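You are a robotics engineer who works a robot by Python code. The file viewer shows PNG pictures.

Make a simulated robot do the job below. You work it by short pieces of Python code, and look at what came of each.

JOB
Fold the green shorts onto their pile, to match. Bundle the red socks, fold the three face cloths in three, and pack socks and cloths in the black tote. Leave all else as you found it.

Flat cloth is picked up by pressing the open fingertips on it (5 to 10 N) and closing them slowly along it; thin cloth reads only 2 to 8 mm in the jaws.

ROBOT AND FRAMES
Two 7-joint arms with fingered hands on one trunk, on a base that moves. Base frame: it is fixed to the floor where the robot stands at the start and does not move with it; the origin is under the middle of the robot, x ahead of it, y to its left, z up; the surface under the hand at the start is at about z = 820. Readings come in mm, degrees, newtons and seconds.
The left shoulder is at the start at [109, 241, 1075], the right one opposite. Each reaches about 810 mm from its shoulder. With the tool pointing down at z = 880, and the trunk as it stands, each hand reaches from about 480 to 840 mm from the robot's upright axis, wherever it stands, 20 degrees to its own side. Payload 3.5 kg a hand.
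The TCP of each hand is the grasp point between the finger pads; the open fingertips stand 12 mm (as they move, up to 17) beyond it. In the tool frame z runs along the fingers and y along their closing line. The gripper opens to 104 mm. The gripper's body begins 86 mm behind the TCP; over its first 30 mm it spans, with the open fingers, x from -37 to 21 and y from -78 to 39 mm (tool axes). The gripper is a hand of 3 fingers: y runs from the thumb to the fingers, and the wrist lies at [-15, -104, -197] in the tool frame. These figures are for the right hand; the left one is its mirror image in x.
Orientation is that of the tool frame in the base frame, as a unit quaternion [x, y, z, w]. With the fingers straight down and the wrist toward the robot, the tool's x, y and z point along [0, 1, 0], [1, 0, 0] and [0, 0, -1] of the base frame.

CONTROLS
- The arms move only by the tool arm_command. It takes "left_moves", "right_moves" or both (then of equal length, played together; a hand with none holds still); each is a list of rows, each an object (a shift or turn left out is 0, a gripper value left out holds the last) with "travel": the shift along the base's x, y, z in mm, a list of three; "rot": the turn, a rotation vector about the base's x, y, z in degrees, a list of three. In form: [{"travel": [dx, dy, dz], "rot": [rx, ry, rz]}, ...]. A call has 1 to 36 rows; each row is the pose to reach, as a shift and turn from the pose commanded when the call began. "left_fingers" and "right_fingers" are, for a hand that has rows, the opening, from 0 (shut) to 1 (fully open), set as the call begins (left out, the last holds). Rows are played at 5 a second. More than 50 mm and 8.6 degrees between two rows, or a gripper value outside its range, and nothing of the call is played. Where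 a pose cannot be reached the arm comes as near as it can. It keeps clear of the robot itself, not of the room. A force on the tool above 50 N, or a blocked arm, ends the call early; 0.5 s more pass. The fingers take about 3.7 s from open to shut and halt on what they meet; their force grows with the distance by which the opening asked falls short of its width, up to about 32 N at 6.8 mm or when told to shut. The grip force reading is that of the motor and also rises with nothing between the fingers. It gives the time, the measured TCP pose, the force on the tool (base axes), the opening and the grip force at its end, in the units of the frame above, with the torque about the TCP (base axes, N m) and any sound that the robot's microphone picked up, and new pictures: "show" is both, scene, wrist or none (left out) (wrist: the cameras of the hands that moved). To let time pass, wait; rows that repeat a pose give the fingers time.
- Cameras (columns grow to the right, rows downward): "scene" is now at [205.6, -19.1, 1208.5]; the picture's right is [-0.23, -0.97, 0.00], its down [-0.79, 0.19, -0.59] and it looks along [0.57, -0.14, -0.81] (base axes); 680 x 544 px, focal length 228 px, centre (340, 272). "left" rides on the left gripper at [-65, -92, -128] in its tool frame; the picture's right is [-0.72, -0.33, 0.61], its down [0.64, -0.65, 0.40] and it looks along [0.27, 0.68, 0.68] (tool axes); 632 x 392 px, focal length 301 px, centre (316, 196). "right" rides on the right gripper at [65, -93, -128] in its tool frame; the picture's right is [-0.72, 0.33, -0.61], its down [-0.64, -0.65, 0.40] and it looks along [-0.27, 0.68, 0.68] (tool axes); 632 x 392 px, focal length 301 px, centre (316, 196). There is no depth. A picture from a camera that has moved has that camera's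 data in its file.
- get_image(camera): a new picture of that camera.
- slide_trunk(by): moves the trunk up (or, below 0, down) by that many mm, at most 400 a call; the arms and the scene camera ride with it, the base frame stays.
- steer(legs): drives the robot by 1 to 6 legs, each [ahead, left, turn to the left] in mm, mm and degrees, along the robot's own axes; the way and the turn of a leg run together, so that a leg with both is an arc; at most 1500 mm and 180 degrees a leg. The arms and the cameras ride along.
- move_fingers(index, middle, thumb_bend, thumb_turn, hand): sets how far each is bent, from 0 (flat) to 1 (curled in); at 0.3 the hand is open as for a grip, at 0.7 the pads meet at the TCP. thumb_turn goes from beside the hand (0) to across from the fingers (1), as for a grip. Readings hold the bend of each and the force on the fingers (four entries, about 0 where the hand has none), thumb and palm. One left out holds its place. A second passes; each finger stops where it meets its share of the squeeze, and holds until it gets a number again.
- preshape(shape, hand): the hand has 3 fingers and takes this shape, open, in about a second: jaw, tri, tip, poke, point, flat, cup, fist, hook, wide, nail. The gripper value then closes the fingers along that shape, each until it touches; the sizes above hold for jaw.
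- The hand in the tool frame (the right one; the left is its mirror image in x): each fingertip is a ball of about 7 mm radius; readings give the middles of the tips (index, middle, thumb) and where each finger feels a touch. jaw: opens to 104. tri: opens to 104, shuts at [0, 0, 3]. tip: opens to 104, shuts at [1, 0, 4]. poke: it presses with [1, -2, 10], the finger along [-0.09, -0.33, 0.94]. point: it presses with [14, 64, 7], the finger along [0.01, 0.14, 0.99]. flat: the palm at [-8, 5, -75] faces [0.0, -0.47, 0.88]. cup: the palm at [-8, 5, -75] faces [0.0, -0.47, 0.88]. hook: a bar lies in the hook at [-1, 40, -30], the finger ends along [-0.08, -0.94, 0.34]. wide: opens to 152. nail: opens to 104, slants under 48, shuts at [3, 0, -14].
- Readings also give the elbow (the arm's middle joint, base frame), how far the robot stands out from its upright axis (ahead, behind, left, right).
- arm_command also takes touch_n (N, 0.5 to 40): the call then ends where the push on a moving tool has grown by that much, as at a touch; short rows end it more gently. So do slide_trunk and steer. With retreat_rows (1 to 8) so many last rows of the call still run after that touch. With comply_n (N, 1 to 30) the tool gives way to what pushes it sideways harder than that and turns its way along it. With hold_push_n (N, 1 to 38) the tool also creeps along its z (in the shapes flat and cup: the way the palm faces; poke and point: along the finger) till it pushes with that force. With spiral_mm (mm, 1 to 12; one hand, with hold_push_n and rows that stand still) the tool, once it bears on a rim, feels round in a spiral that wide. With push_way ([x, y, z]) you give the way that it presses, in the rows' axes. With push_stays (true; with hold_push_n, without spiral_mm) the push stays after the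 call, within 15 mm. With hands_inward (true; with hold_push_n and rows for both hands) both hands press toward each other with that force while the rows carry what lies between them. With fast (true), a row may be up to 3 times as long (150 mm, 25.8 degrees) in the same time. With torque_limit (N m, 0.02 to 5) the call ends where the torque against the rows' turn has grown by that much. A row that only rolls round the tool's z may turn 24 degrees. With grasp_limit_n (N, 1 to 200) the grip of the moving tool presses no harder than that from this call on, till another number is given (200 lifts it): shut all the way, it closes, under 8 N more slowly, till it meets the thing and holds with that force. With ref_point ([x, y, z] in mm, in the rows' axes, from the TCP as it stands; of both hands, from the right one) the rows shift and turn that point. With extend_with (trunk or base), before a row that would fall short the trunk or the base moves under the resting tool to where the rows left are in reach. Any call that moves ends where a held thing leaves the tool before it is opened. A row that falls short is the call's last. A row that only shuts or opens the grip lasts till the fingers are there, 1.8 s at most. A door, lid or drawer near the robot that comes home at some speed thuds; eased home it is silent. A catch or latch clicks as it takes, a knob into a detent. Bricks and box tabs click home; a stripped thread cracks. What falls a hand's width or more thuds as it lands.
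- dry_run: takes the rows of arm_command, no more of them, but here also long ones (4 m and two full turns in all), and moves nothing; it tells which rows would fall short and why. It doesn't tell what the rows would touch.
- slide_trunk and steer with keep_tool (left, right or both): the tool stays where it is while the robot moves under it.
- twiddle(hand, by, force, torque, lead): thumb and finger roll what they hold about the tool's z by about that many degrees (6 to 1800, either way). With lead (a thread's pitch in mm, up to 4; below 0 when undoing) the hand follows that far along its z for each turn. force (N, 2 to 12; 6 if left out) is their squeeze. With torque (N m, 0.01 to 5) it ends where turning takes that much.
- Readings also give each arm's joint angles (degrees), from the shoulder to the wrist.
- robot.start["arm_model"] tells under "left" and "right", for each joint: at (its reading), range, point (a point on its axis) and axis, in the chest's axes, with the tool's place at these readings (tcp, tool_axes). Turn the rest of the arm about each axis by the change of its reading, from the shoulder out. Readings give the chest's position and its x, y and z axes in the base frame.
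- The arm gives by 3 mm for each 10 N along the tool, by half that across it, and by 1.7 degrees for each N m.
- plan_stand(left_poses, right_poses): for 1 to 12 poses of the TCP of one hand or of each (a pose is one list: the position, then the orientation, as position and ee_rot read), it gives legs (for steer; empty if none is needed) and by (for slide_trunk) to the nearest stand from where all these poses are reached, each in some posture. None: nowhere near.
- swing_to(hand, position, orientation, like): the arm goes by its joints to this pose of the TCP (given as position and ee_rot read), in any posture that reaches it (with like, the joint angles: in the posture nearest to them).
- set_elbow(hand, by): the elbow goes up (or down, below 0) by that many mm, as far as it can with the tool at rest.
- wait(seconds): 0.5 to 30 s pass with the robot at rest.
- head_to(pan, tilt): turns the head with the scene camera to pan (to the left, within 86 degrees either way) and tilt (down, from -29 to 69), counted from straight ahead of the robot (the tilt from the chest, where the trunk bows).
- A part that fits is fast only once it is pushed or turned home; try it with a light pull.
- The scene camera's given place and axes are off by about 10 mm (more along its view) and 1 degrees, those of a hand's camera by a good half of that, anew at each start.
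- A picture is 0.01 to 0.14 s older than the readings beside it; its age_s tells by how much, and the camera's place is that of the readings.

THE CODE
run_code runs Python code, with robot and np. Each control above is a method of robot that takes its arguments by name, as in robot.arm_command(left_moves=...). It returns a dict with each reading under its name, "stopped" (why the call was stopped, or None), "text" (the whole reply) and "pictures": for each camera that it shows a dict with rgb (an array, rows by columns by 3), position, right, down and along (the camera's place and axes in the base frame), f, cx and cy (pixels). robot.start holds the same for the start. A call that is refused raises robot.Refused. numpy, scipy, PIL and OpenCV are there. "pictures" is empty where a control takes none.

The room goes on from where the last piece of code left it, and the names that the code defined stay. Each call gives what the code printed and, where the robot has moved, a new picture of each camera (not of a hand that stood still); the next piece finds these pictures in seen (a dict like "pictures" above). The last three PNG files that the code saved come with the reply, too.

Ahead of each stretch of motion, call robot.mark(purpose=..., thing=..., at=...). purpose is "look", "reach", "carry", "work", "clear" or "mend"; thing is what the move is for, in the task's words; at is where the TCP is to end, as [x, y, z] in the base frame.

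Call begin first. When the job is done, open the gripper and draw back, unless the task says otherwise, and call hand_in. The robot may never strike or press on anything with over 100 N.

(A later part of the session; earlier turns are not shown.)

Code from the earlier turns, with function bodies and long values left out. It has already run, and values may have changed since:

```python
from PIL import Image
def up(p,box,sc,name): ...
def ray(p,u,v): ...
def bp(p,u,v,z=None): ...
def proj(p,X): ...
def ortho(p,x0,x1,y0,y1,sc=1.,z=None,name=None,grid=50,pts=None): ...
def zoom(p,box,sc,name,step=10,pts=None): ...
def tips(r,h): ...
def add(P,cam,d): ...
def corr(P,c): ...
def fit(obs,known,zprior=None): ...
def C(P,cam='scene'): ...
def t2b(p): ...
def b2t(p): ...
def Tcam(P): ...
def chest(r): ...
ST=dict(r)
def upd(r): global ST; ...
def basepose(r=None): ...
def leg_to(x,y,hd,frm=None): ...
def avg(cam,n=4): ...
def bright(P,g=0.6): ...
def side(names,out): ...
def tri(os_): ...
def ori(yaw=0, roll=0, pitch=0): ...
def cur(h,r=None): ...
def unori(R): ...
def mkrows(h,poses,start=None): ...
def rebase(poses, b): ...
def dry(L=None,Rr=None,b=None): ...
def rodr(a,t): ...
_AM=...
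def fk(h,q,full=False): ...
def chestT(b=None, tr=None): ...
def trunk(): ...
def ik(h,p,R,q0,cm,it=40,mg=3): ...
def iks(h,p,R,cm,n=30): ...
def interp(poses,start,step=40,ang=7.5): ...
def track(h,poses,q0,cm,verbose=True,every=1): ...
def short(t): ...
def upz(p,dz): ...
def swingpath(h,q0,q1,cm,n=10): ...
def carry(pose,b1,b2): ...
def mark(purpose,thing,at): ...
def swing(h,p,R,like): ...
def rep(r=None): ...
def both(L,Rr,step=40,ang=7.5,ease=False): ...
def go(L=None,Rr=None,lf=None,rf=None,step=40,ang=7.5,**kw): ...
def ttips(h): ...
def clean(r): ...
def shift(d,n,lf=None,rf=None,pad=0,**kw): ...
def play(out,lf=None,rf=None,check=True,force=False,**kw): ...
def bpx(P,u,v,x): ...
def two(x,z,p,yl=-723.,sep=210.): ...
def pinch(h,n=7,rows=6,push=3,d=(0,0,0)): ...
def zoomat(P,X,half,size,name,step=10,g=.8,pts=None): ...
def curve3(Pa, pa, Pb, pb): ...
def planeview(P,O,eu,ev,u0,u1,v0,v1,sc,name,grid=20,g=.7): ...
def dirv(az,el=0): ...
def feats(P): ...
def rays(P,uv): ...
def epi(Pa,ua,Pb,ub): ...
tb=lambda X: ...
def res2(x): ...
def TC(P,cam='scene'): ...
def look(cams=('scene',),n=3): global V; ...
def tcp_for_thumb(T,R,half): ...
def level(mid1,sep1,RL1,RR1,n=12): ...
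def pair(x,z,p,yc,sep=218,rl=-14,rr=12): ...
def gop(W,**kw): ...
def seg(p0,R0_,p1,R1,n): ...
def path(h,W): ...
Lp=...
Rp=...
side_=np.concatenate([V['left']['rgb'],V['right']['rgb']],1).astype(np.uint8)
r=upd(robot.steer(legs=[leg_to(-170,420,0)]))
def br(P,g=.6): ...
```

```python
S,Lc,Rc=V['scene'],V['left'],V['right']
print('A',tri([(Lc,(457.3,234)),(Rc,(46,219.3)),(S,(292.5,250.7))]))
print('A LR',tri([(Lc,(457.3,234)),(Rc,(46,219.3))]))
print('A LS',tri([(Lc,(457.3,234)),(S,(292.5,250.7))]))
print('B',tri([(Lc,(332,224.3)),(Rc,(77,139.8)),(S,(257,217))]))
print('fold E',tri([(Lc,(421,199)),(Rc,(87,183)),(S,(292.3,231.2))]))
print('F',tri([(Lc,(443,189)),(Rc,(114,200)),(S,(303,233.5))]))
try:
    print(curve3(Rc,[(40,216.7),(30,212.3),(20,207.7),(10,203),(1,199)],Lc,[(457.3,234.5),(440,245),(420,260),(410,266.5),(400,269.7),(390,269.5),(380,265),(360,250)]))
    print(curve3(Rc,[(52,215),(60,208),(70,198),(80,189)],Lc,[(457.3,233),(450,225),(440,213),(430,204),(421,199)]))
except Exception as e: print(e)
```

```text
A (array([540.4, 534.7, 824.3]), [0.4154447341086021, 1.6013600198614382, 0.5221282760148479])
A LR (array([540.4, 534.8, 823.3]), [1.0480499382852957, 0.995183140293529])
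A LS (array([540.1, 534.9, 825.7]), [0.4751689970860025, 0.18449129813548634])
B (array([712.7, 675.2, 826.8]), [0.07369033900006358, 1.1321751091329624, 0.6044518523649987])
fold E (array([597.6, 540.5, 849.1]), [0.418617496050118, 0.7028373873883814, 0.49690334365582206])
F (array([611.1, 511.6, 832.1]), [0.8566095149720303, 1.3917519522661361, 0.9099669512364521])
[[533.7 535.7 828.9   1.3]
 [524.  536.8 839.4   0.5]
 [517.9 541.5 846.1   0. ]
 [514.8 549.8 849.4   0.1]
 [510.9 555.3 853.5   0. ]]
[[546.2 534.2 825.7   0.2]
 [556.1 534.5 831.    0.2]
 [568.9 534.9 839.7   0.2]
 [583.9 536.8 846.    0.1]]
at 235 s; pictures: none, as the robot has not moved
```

```python
print(curve3(Lc,[(450,238.5),(440,245),(430,252.5),(420,260),(410,266.5),(400,269.7),(390,269.5),(380,265),(370,257.5),(360,250),(345,238)],S,[(292.5,250.8),(281,251),(279,251.8),(270,251.8),(265,250),(261,247),(260,243),(258,232),(257,225),(257,217)]))
print(curve3(Lc,[(450,225),(440,213),(430,204),(421,199)],S,[(292.5,250.8),(293,243),(293,232),(292,231)]))
print(curve3(Lc,[(410,204),(400,211),(392,218)],S,[(292,231),(280,230.8),(275,231.5)]))
for p in (S,Lc,Rc): print(p['position'])
# predicted look of near edge in right cam for different heights
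pts=[]
for z in (824,834):
    for uv in [(450,238.5),(440,245),(430,252.5),(420,260),(410,266.5)]:
        X=bp(Lc,uv[0],uv[1],z);q=proj(Rc,np.array([X]))[0][0];pts.append(q);print(z,np.round(X),np.round(q,1))
zoom(br(Rc,.8),(0,160,120,230),9,'b.png',step=20,pts=pts)
```

```text
[[537.2 544.2 828.2   0. ]
 [538.9 556.7 826.5   0. ]
 [542.5 570.3 821.7   0. ]
 [444.8 576.  916.    0. ]
 [538.9 597.2 823.9   0. ]
 [536.5 607.7 830.3   0.3]
 [575.1 624.2 802.5   0. ]
 [565.6 627.7 826.1   0. ]
 [587.3 635.7 826.4   0.1]
 [612.2 644.9 826.3   0. ]
 [656.7 660.3 826.7   0. ]]
[[551.  534.8 831.3   0. ]
 [564.9 534.8 841.3   0. ]
 [582.  536.6 846.5   0. ]
 [603.6 540.2 844.1   0. ]]
[[599.9 554.7 850.    0. ]
 [594.2 569.5 854.1   0. ]
 [589.4 582.1 855.8   0. ]]
[  51.9  407.8 1210.9]
[ 279.6  562.  1077.6]
[ 291.3  247.6 1108.5]
824 [541. 544. 824.] [ 40.8 214.3]
824 [541. 557. 824.] [ 31.3 209.7]
824 [540. 570. 824.] [ 20.1 205.3]
824 [539. 584. 824.] [  8.7 200.7]
824 [539. 597. 824.] [ -1.2 195.9]
834 [531. 545. 834.] [ 30.8 210.7]
834 [531. 557. 834.] [ 21.4 206.1]
834 [530. 570. 834.] [ 10.1 201.6]
834 [529. 583. 834.] [ -1.3 197.1]
834 [529. 596. 834.] [-11.1 192.3]
at 235 s; pictures: b.png
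```

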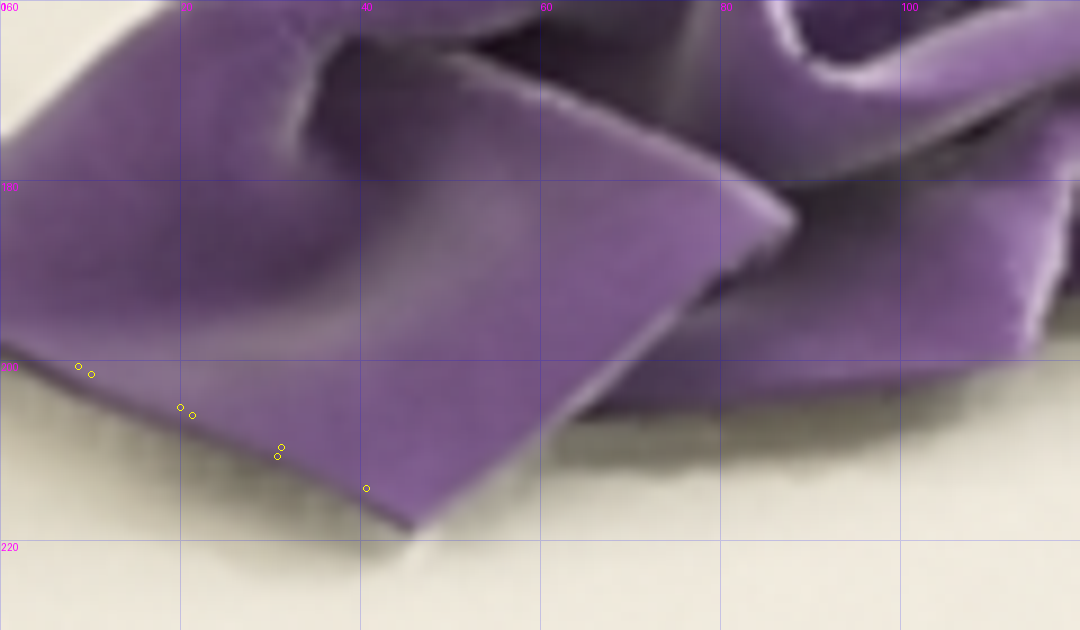

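```python
print(curve3(Rc,[(66,205.7),(80,205),(95,203),(110,201)],S,[(290,244.5),(293,242.8),(298,238.5),(303,233.8)]))
```

```text
[[576.1 547.7 818.    0.7]
 [592.6 544.  813.3   0. ]
 [605.1 533.6 816.2   0. ]
 [620.7 524.9 817.    0. ]]
at 235 s; pictures: none, as the robot has not moved
```

```python
print(_AM['left']['rg'].T, _AM['right']['rg'].T)
tgt=np.array([566,547,840.])
def trial(h,b,yaw,roll,pitch):
    # present robot-relative pose, carried to stand b, then a straight path to the target
    p,R=cur(h);(p,R),=[carry((p,R),basepose(),b)]
    Q=ori(yaw,roll,pitch)
    poses=seg(p,R,tgt+[0,0,40],Q,14)+seg(tgt+[0,0,40],Q,tgt,Q,2)
    q,w=track(h,poses,ST[h+'_joint angles'],chestT(b),verbose=False)
    kw={'L':poses} if h=='left' else {'Rr':poses}
    print(h,b,(yaw,roll,pitch),'q',np.round(q),'worst %.0f'%w,'|',short(dry(b=b,**kw))[:150])
for yaw in (45,60,75): trial('right',basepose(),yaw,0,22)
for yaw in (60,75): trial('right',(-110,480,0),yaw,0,22)
for b in ((-100,300,10),(-60,200,0),(-100,220,0),(-60,300,0)):
    trial('left',b,70,0,22)
```

```text
[[ -66.  -23. -147.    2. -164. -115. -172.]
 [ 170.  147.  147.  144.  164.  115.  172.]] [[ -66.  -23. -147.    2. -164. -115. -172.]
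 [ 170.  147.  147.  144.  164.  115.  172.]]
right [-174.2  411.6    0.6] (45, 0, 22) q [ 103.  -18. -142.   23.   -2.   16.  136.] worst 1 | every row is in reach
right [-174.2  411.6    0.6] (60, 0, 22) q [ 107.  -13. -141.   30.   22.   26.  105.] worst 56 | right hand would fall short: row 14, 15, 16 (row 14: joint 3 at its end (1 is at the shoulder); short by 16.0 mm and 2.0 degrees; the last pose is in 
right [-174.2  411.6    0.6] (75, 0, 22) q [ 108.  -11. -141.   30.   27.   40.   94.] worst 85 | right hand would fall short: row 13, 14, 15, 16 (row 13: joint 3 at its end (1 is at the shoulder); short by 23.0 mm and 4.0 degrees; the last pose is
right (-110, 480, 0) (60, 0, 22) q [ 117.    1. -141.   63.   50.   16.   72.] worst 0 | every row is in reach
right (-110, 480, 0) (75, 0, 22) q [ 111.   -3. -144.   42.   32.   40.   84.] worst 1 | every row is in reach
left (-100, 300, 10) (70, 0, 22) q [  89.   -6.  -79.   43.   14. -105.  102.] worst 0 | every row is in reach
left (-60, 200, 0) (70, 0, 22) q [ 101.   35. -103.   88.   39. -109.  122.] worst 1 | every row is in reach
left (-100, 220, 0) (70, 0, 22) q [  93.   28.  -89.   74.   28. -109.  111.] worst 1 | every row is in reach
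left (-60, 300, 0) (70, 0, 22) q [ 108.   18. -114.   82.   55. -109.  133.] worst 1 | every row is in reach
at 235 s; pictures: scene
```

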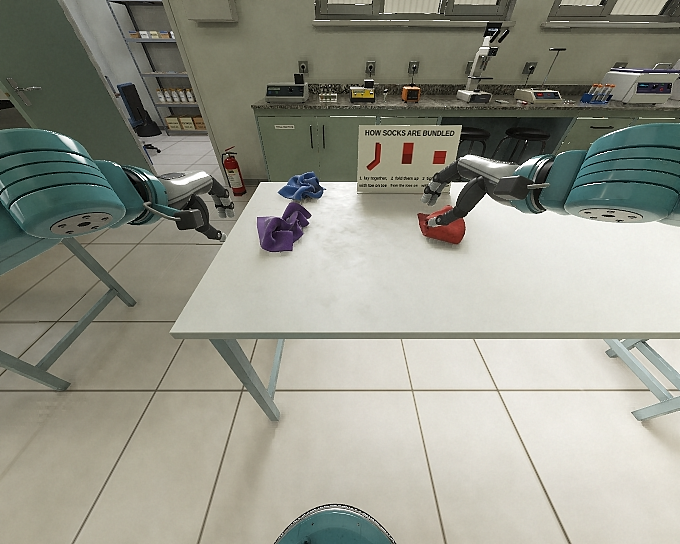

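```python
Q=ori(74,0,22)
def plan_all(b):
    p,R=carry(cur('left'),basepose(),b)
    pre=tcp_for_thumb([559,516,839],Q,23);g=tcp_for_thumb([563,531,829.5],Q,23)
    top=np.array([b[0]+570,b[1]+30,1250.])
    P1=seg(p,R,pre+[-10,-25,55],ori(66,0,22),10)+seg(pre+[-10,-25,55],ori(66,0,22),pre,Q,3)+seg(pre,Q,g,Q,2)
    P2=seg(g,Q,g+[-10,-20,90],ori(66,0,26),3)+seg(g+[-10,-20,90],ori(66,0,26),top,ori(0,0,50),12)
    q,w=track('left',P1+P2,ST['left_joint angles'],chestT(b),every=3)
    print(b,w,short(dry(P1+P2,b=b))[:200])
plan_all((-85,280,0))
```

```text
l 0 [511.4 484.2 977.3] [ 6.5 -4.8 21.7] [ 85.8  50.2 -59.5 125.2  34.1 -87.3  70. ] err 0 0 elb [ 230.8  736.3 1026. ]
l 3 [525.8 493.  953.2] [26.3 -3.2 21.3] [  86.7   39.2  -65.4  118.1   22.7 -106.2   82.1] err 0 0 elb [ 267.   691.  1015.3]
l 6 [540.2 501.8 929. ] [46.2 -1.5 21.4] [ 105.7   31.   -92.8  103.7   36.3 -111.8  108.9] err 0 0 elb [ 298.1  651.1 1084.9]
l 9 [554.6 510.6 904.9] [66.  0. 22.] [ 113.1   17.5 -109.2   82.2   54.  -112.   124.5] err 0 0 elb [ 318.5  585.6 1115.2]
l 12 [564.6 535.6 849.9] [74.  0. 22.] [ 106.1   15.  -111.1   70.5   53.  -109.4  127.4] err 0 0 elb [ 323.3  572.6 1078.7]
l 15 [565.3 543.9 870.4] [71.4 -0.1 23.3] [ 108.9   17.6 -111.7   75.3   52.1 -109.6  126. ] err 0 0 elb [ 320.2  586.2 1092.8]
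l 18 [552.5 512.2 957.1] [61.1 -1.2 27.8] [ 121.9   18.6 -114.    89.9   54.7 -111.7  124. ] err 0 0 elb [ 308.7  591.9 1157.2]
l 21 [ 534.1  457.1 1037. ] [46.2 -3.8 33.7] [ 132.    18.9 -110.9  103.7   52.1 -111.   119.7] err 0 0 elb [ 289.8  592.8 1206.9]
l 24 [ 515.7  401.9 1116.8] [30.4 -4.5 40. ] [ 141.    19.2 -106.   111.    49.8 -105.5  111.6] err 0 0 elb [ 264.8  593.7 1248.9]
l 27 [ 497.3  346.8 1196.7] [12.9 -2.8 46.2] [148.2  20.3 -99.9 112.4  48.2 -95.  100.9] err 0 0 elb [ 239.   598.6 1278.7]
l 29 [ 485.  310. 1250.] [-0.  0. 50.] [151.4  21.  -95.6 110.2  48.1 -85.5  92.8] err 0 0 elb [ 225.4  601.9 1291.1]
(-85, 280, 0) 0.4655883704548611 every row is in reach
at 235 s; pictures: scene
```

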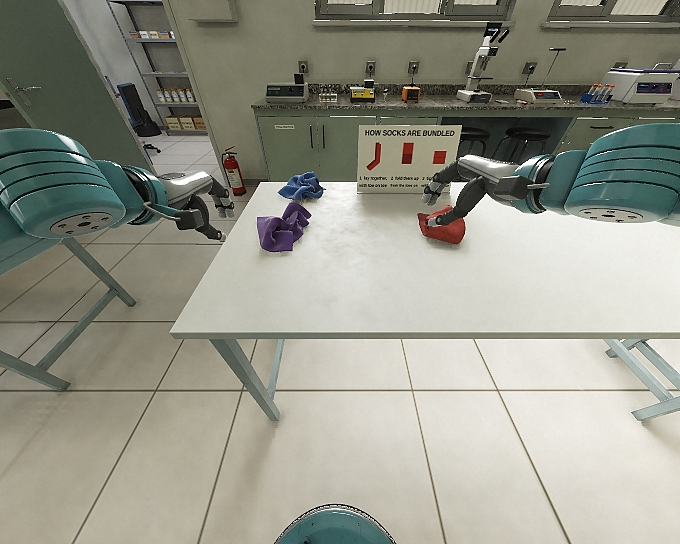

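```python
Q=ori(74,0,22)
pre=tcp_for_thumb([559,516,839],Q,23)
mark('reach','purple face cloth',pre)
r=upd(robot.steer(legs=[leg_to(-85,280,0)]));print(clean(r),basepose())
look(('scene','left','right'),n=3);V_p0=V
P1=path('left',[(pre+[-10,-25,55],ori(66,0,22),10),(pre,Q,3)])
play({'left':P1},lf=.30)
rep();print(ttips('left'))
look(('scene','left','right'),n=4)
Image.fromarray(br(V['left'])['rgb'].astype(np.uint8)).resize((1264,784),Image.BICUBIC).save('a.png')
zoomat(V['scene'],[570,540,835],35,900,'b.png')
```

```text
[] [-82.8 289.8  -0.1]
left [564.9 535.5 849.7] [74.   0.2 22.1] w 30.6 gf 0.1 F [-0.5  1.6  1.3] q [ 107.   14. -113.   70.   56. -109.  128.] elb [ 326.  572. 1083.]
right [ 512.9  106.5 1010.2] [-0.3 25.1 22.2] w 36.0 gf 0.1 F [ 0.2 -0.5  0.7] q [ 131.   62. -111.  122.   49.  -41.   88.] elb [ 177. -208. 1143.]
base [-83.7 286.1  -0.4] trunk [  90.7 1083.5   14.2] [-178.0, 576.0] clock 239.9
[[577.2 555.4 854.4]
 [560.5 561.  855. ]
 [559.1 515.7 837.7]]
at 240 s; pictures: scene, right, left, a.png, b.png
```

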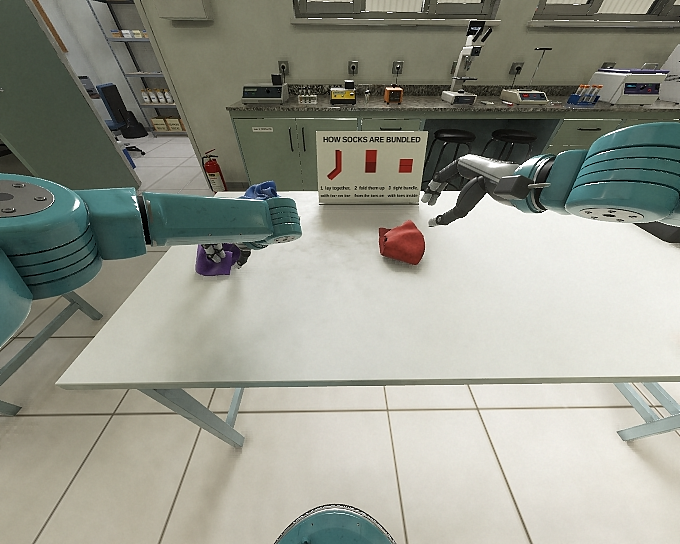

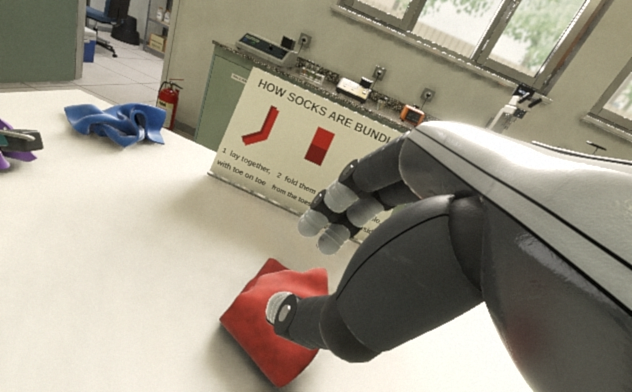

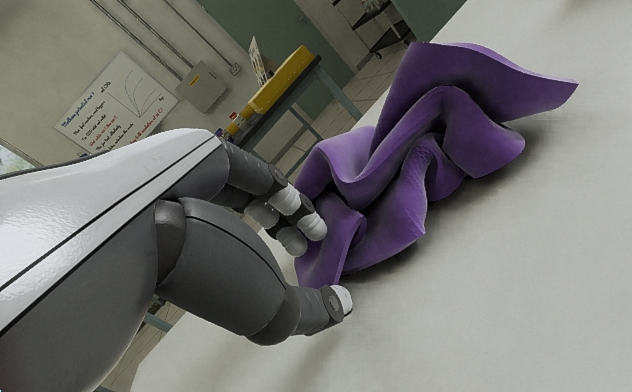

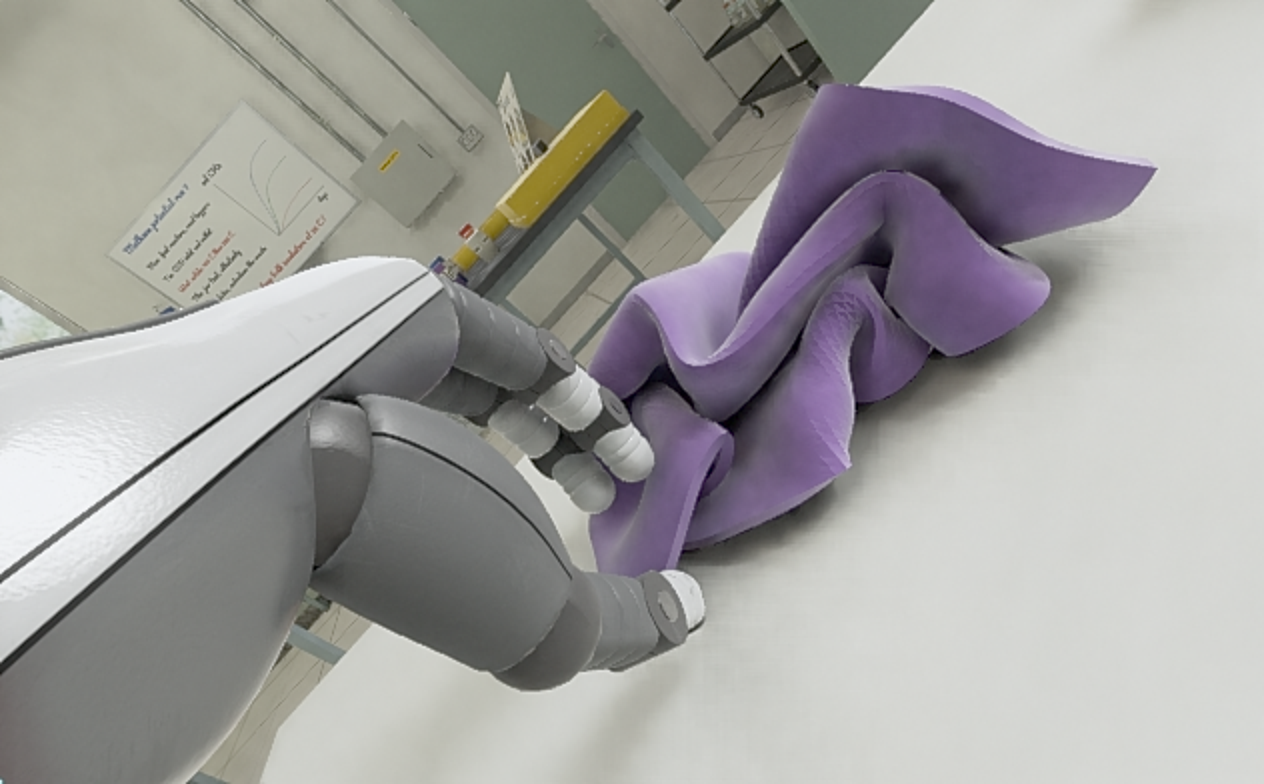

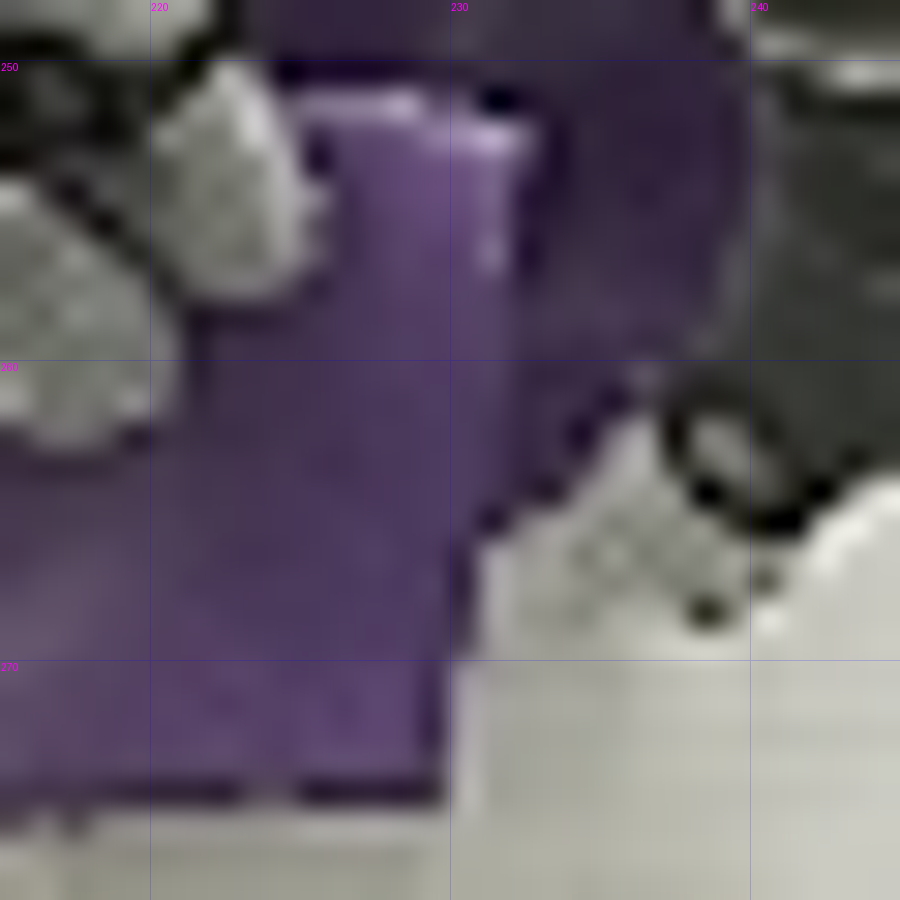

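```python
Lc=V['left'];S=V['scene']
pts3=[(540.4,534.7,824.3),(551,534.8,831.3),(564.9,534.8,841.3),(582,536.6,846.5),(597.6,540.5,849.1),(611.1,511.6,832.1),(569,538,825),(563,531,829.5),(570,550,840.5)]
uv=proj(Lc,np.array(pts3))[0];print(uv)
zoom(br(Lc,.6),(280,180,440,330),7,'a.png',step=20,pts=uv)
print('A from scene',bp(S,229.8,274.6,824.3))
print(curve3(Lc,[(338,283),(340,272),(344,260),(349,244),(355,228),(361,216)],S,[(229.8,274.6),(230.2,268),(231.3,263),(232,258),(232.3,253),(231.5,252)]))
print(curve3(Lc,[(346,273),(355,271.5),(370,265),(390,256)],S,[(229.5,266.7),(231,266),(234,264),(236.5,261.3),(239,258.5)]))
```

```text
[[317.9 316.8]
 [321.8 297.7]
 [326.2 271.1]
 [339.3 242.6]
 [352.2 217.4]
 [413.1 236. ]
 [347.6 277.8]
 [339.9 287.6]
 [325.3 253.7]]
A from scene [542.1 535.2 824.3]
[[562.4 540.7 825.6   0. ]
 [568.6 539.4 830.8   0.1]
 [575.7 539.3 834.5   0.1]
 [584.9 539.2 839.5   0. ]
 [594.2 540.5 843.    0.1]
 [601.8 542.7 844.1   0.1]]
[[571.6 532.2 832.3   0. ]
 [575.4 533.6 827.4   0.7]
 [583.6 538.6 818.8   1.1]
 [595.9 545.3 806.7   1.6]]
at 240 s; pictures: a.png
```

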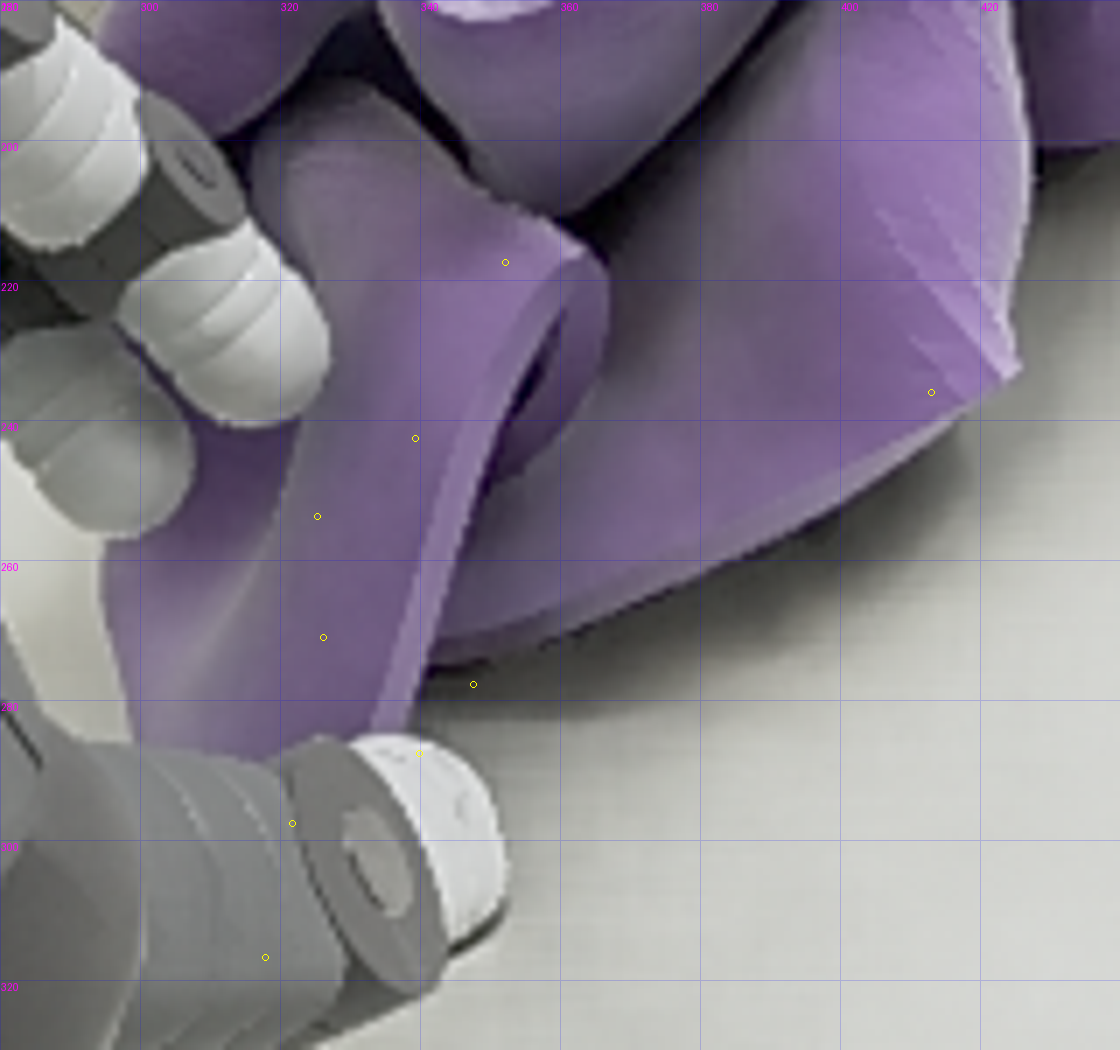

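```python
print(proj(Lc,ttips('left'))[0], Lc['position'])
L0,S0,R0c=V_p0['left'],V_p0['scene'],V_p0['right']
zoomat(L0,[575,540,835],55,900,'a.png',pts=None)
zoomat(S0,[575,540,835],55,900,'b.png')
print(L0['position'],R0c['position'],proj(R0c,np.array(pts3))[0])
```

```text
[[315.3 229. ]
 [294.6 244.7]
 [334.5 301. ]] [594.5 387.5 935.9]
[ 372.   426.3 1077.4] [ 379.8  111.9 1108.3] [[-191.1  196.6]
 [-173.8  186.1]
 [-152.6  172.4]
 [-128.   162.2]
 [-108.9  154.6]
 [ -65.   176.2]
 [-144.4  184.1]
 [-149.1  185.2]
 [-157.5  165.1]]
at 240 s; pictures: a.png, b.png
```

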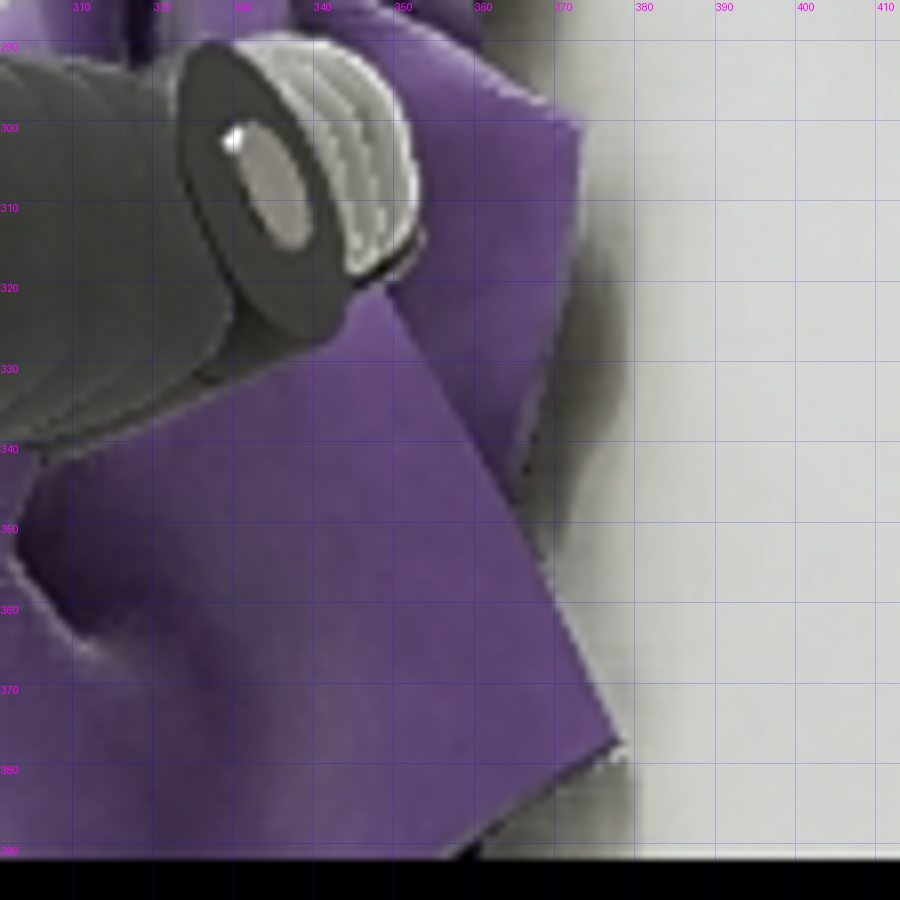

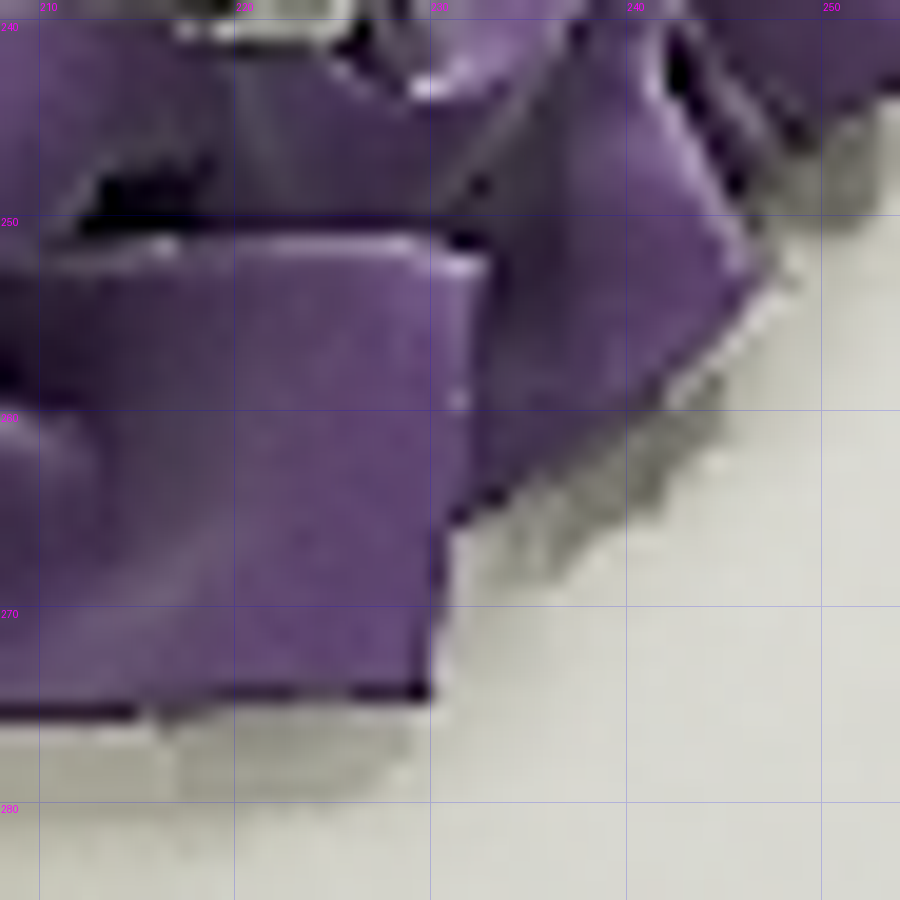

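```python
print('F',tri([(L0,(373.3,300.5)),(Lc,(425.5,233))]),tri([(L0,(373.3,300.5)),(Lc,(425.5,233)),(S0,(247.5,253))]))
print('E',tri([(L0,(348.5,320)),(Lc,(362,216))]),tri([(L0,(348.5,320)),(Lc,(362,216)),(S0,(232.5,252.3))]))
print('A',tri([(L0,(378.5,377.5)),(S0,(230,274.7))]),bp(L0,378.5,377.5,825))
print('edge top',curve3(Lc,[(333,283),(336,270),(340.5,255),(345,243),(351,230),(359,218)],L0,[(378.5,377.5),(369,357),(360,340),(348.5,320)]))
print('lower edge top',curve3(Lc,[(345,270),(360,266.5),(380,259),(400,249.5),(420,236)],L0,[(363,352),(365,344),(368,331),(372,315),(373.3,301)]))
```

```text
F (array([616.8, 512.6, 826.5]), [0.18309068891542732, 0.3830075019824566]) (array([616.7, 511.9, 828.5]), [1.479414812077657, 1.903464109180222, 0.8173081342830159])
E (array([601. , 542.5, 841.5]), [2.2538122158826708, 3.8837830520004895]) (array([601.2, 541.8, 843.3]), [3.517402826327691, 2.155946617302787, 0.9109809498469725])
A (array([536.5, 531.7, 829.4]), [0.22195346531832374, 0.08370669120130278]) [539.3 533.7 825. ]
edge top [[561.8 535.2 832.2   0.1]
 [568.8 535.4 836.6   0.2]
 [577.  536.2 840.6   0.2]
 [583.9 536.8 843.4   0.1]
 [591.8 538.4 845.3   0.2]
 [600.1 542.8 844.2   3.8]]
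lower edge top [[573.5 525.9 838.6   0. ]
 [579.7 531.  829.1   0.1]
 [590.7 528.6 824.2   0.1]
 [602.  519.5 825.9   0.1]
 [613.7 512.3 828.2   0.2]]
at 240 s; pictures: none, as the robot has not moved
```

```python
zoomat(L0,[700,520,840],90,900,'a.png',step=20)
zoomat(S0,[700,520,840],90,900,'b.png')
zoom(br(Lc,.6),(380,20,600,200),5,'c.png',step=20)
```

```text
at 240 s; pictures: a.png, b.png, c.png
```

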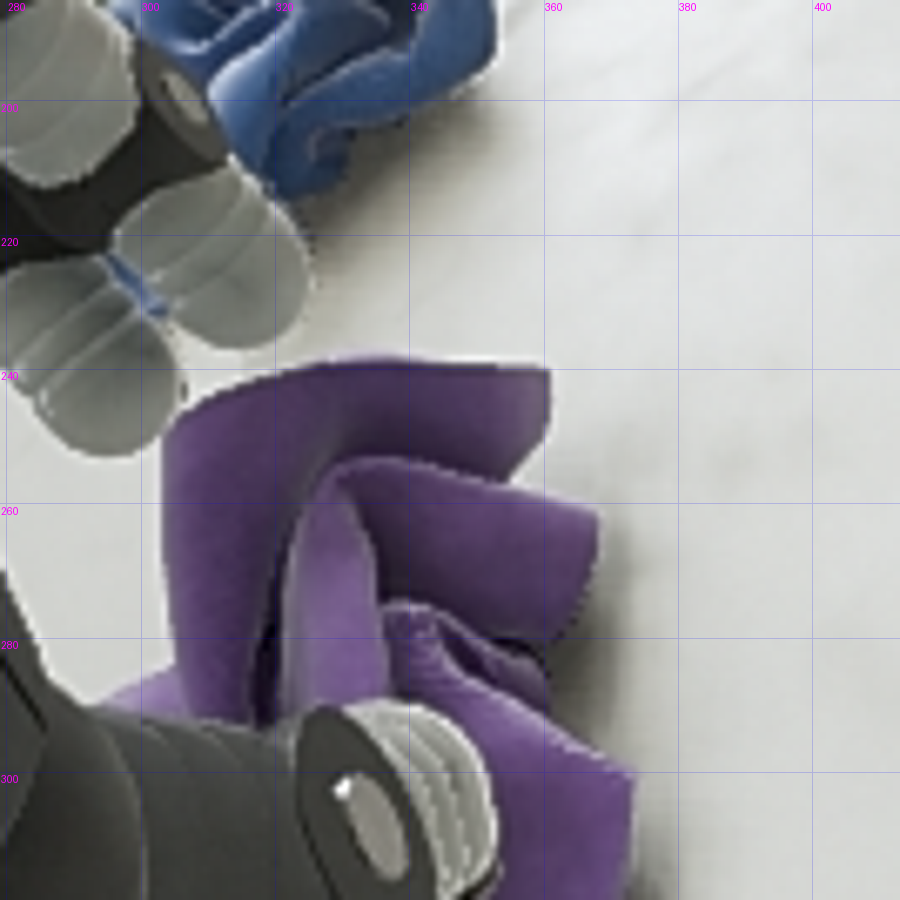

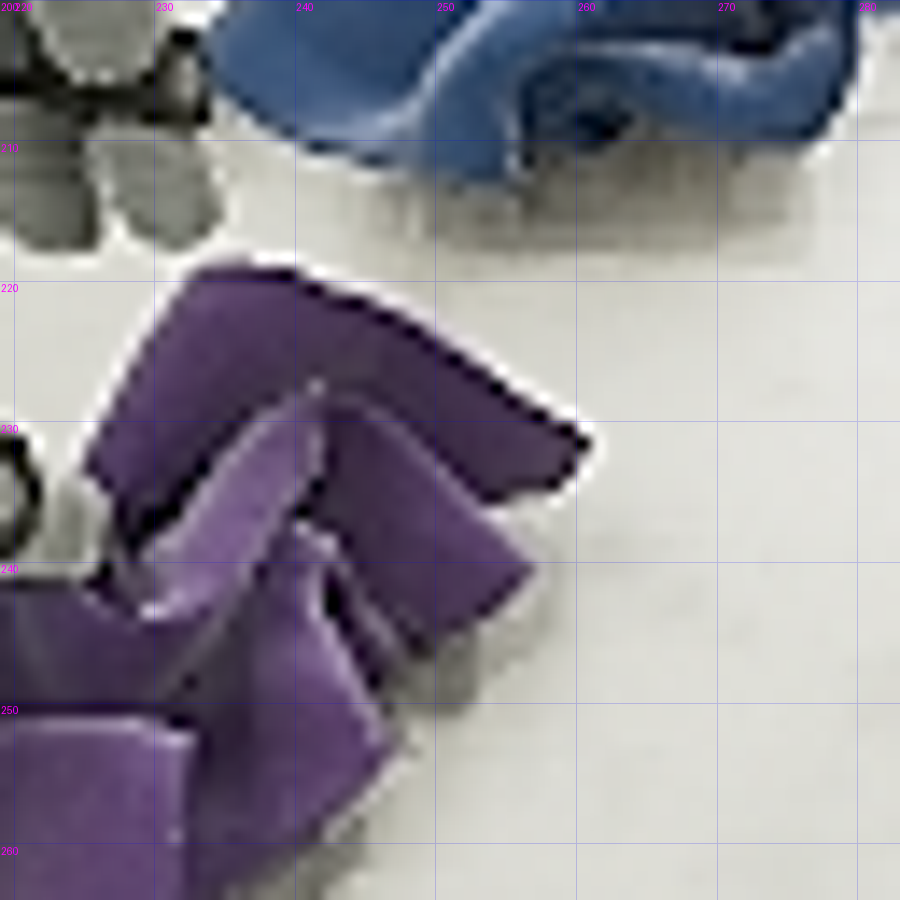

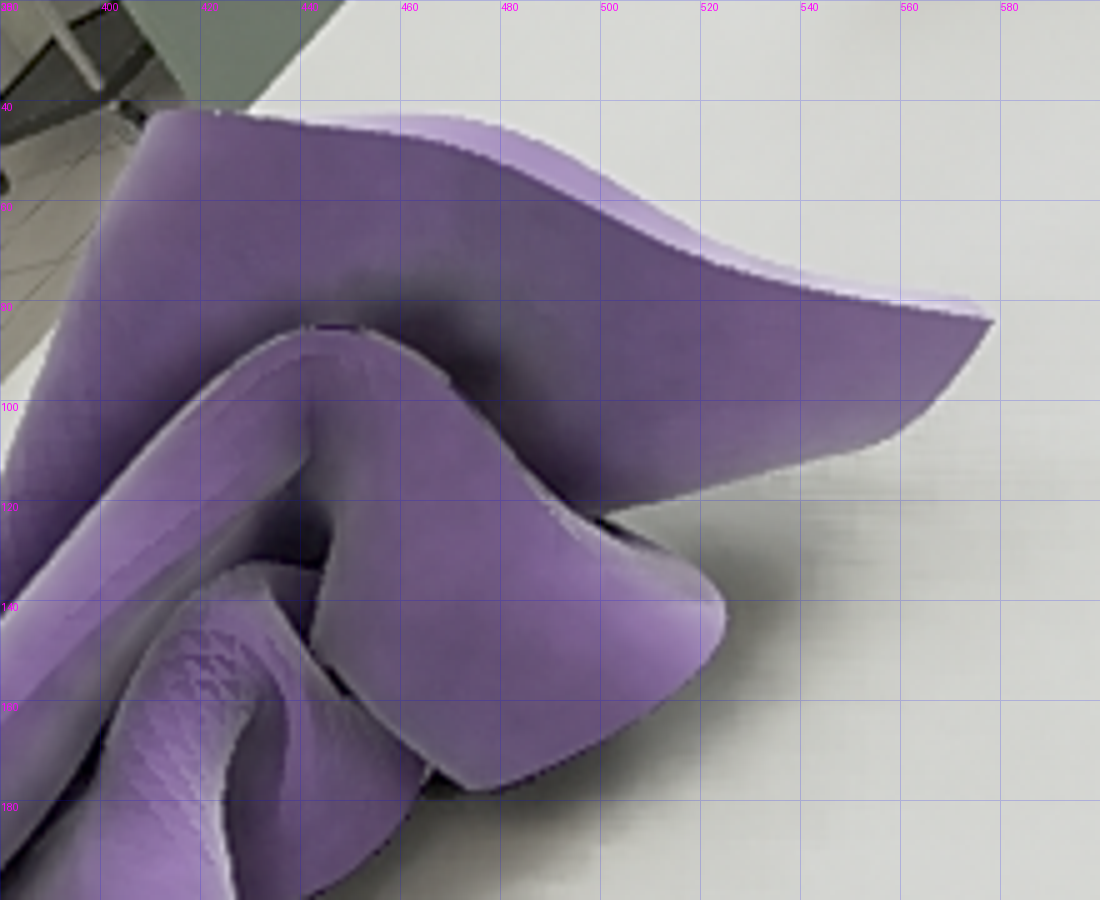

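```python
Q2=ori(85,-15,19)
g=tcp_for_thumb([570,526,830.3],Q2,23)
mark('reach','purple face cloth',g)
P=path('left',[(g+[-1,-3,6],Q2,2),(g,Q2,2)])
play({'left':P},touch_n=6)
rep();print(ttips('left'));print({k:v for k,v in ST.items() if 'left' in k and ('finger' in k or 'touch' in k)})
look(('scene','left'),n=4)
zoom(br(V['left'],.6),(260,160,460,350),6,'a.png',step=20)
```

```text
left [571.2 547.  840.6] [ 85.  -15.5  19. ] w 30.6 gf 0.0 F [ 0.4 -0.  -0.1] q [ 105.   19. -110.   76.   51. -108.  145.] elb [ 321.  598. 1073.]
right [ 512.8  106.5 1010.1] [-0.3 25.1 22.2] w 36.0 gf 0.0 F [ 0.4 -0.3  0.6] q [ 131.   62. -111.  122.   49.  -41.   88.] elb [ 177. -208. 1143.]
base [-83.7 286.1  -0.4] trunk [  90.5 1083.6   14.2] [-178.0, 576.0] clock 241.2
[[580.3 568.4 845.8]
 [563.6 572.3 841.9]
 [570.2 525.8 829.8]]
{'left_finger forces': [0.0, 0.1, 0.0, 0.1, 0.1, 0.0], 'left_fingertips': [[-6.3, 22.6, 4.1], [11.3, 23.6, 3.9], [0.1, -23.6, 3.4]]}
at 241 s; pictures: scene, left, a.png
```

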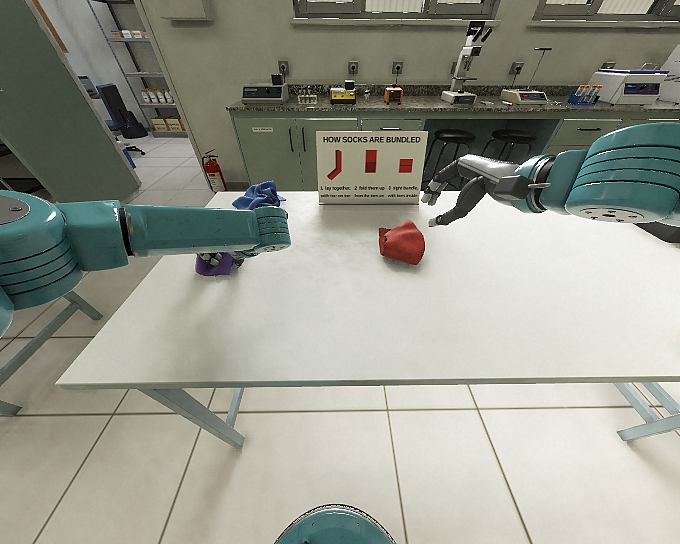

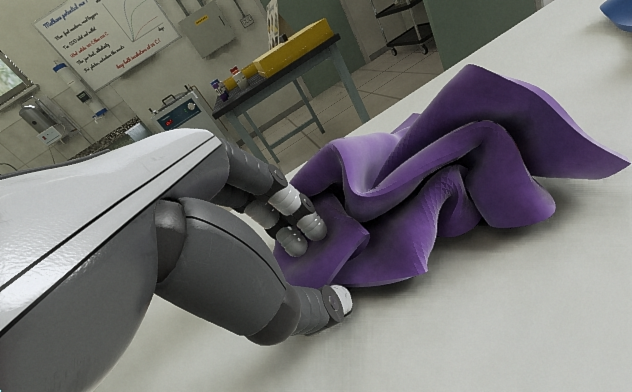

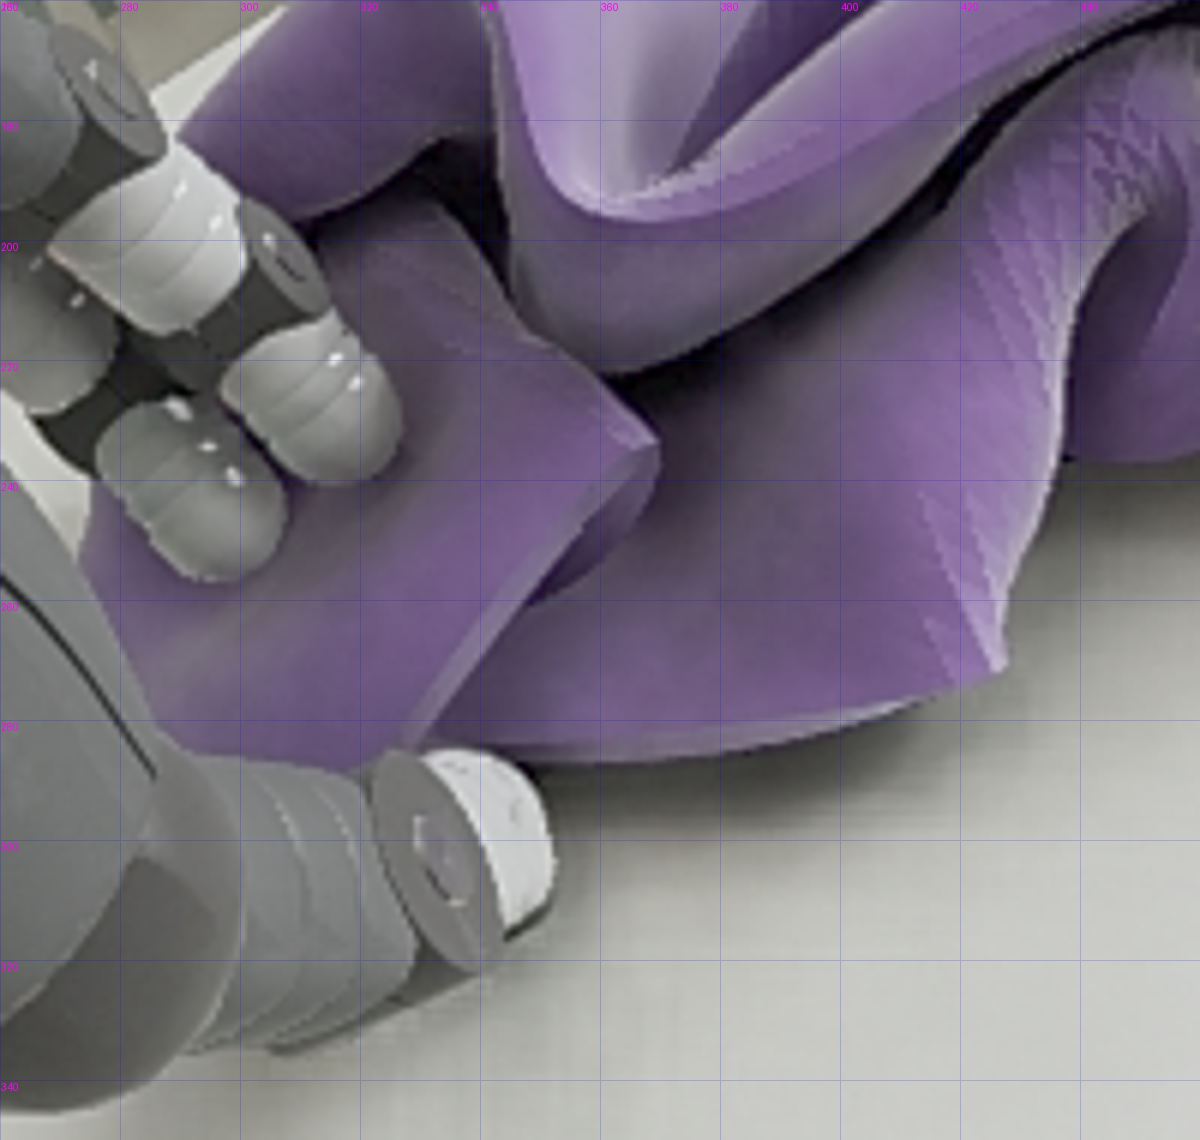

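```python
ty=cur('left')[1].as_matrix()[:,1]
shift({'left':-7.5*ty+[0,0,-0.5]},3,lf=.15)
rep();print(ttips('left'));print(ST['left_finger forces'])
look(('left',),n=4)
zoom(br(V['left'],.6),(260,160,460,350),6,'a.png',step=20)
```

```text
left [570.3 540.3 837.6] [ 84.9 -15.4  18.9] w 15.1 gf 15.6 F [ 0.   0.  -0.6] q [ 104.   18. -110.   76.   51. -108.  145.] elb [ 323.  593. 1070.]
right [ 512.8  106.6 1010.1] [-0.3 25.1 22.2] w 36.0 gf 0.1 F [ 0.5 -0.6  0.8] q [ 131.   62. -111.  122.   49.  -41.   88.] elb [ 177. -208. 1143.]
base [-83.7 286.1  -0.4] trunk [  90.5 1083.6   14.2] [-178.0, 576.0] clock 242.2
[[577.2 549.7 839.9]
 [560.8 551.7 837.5]
 [570.5 535.4 836.4]]
[0.0, 0.0, 0.0, 0.0, 0.0, 0.0]
at 242 s; pictures: scene, left, a.png
```

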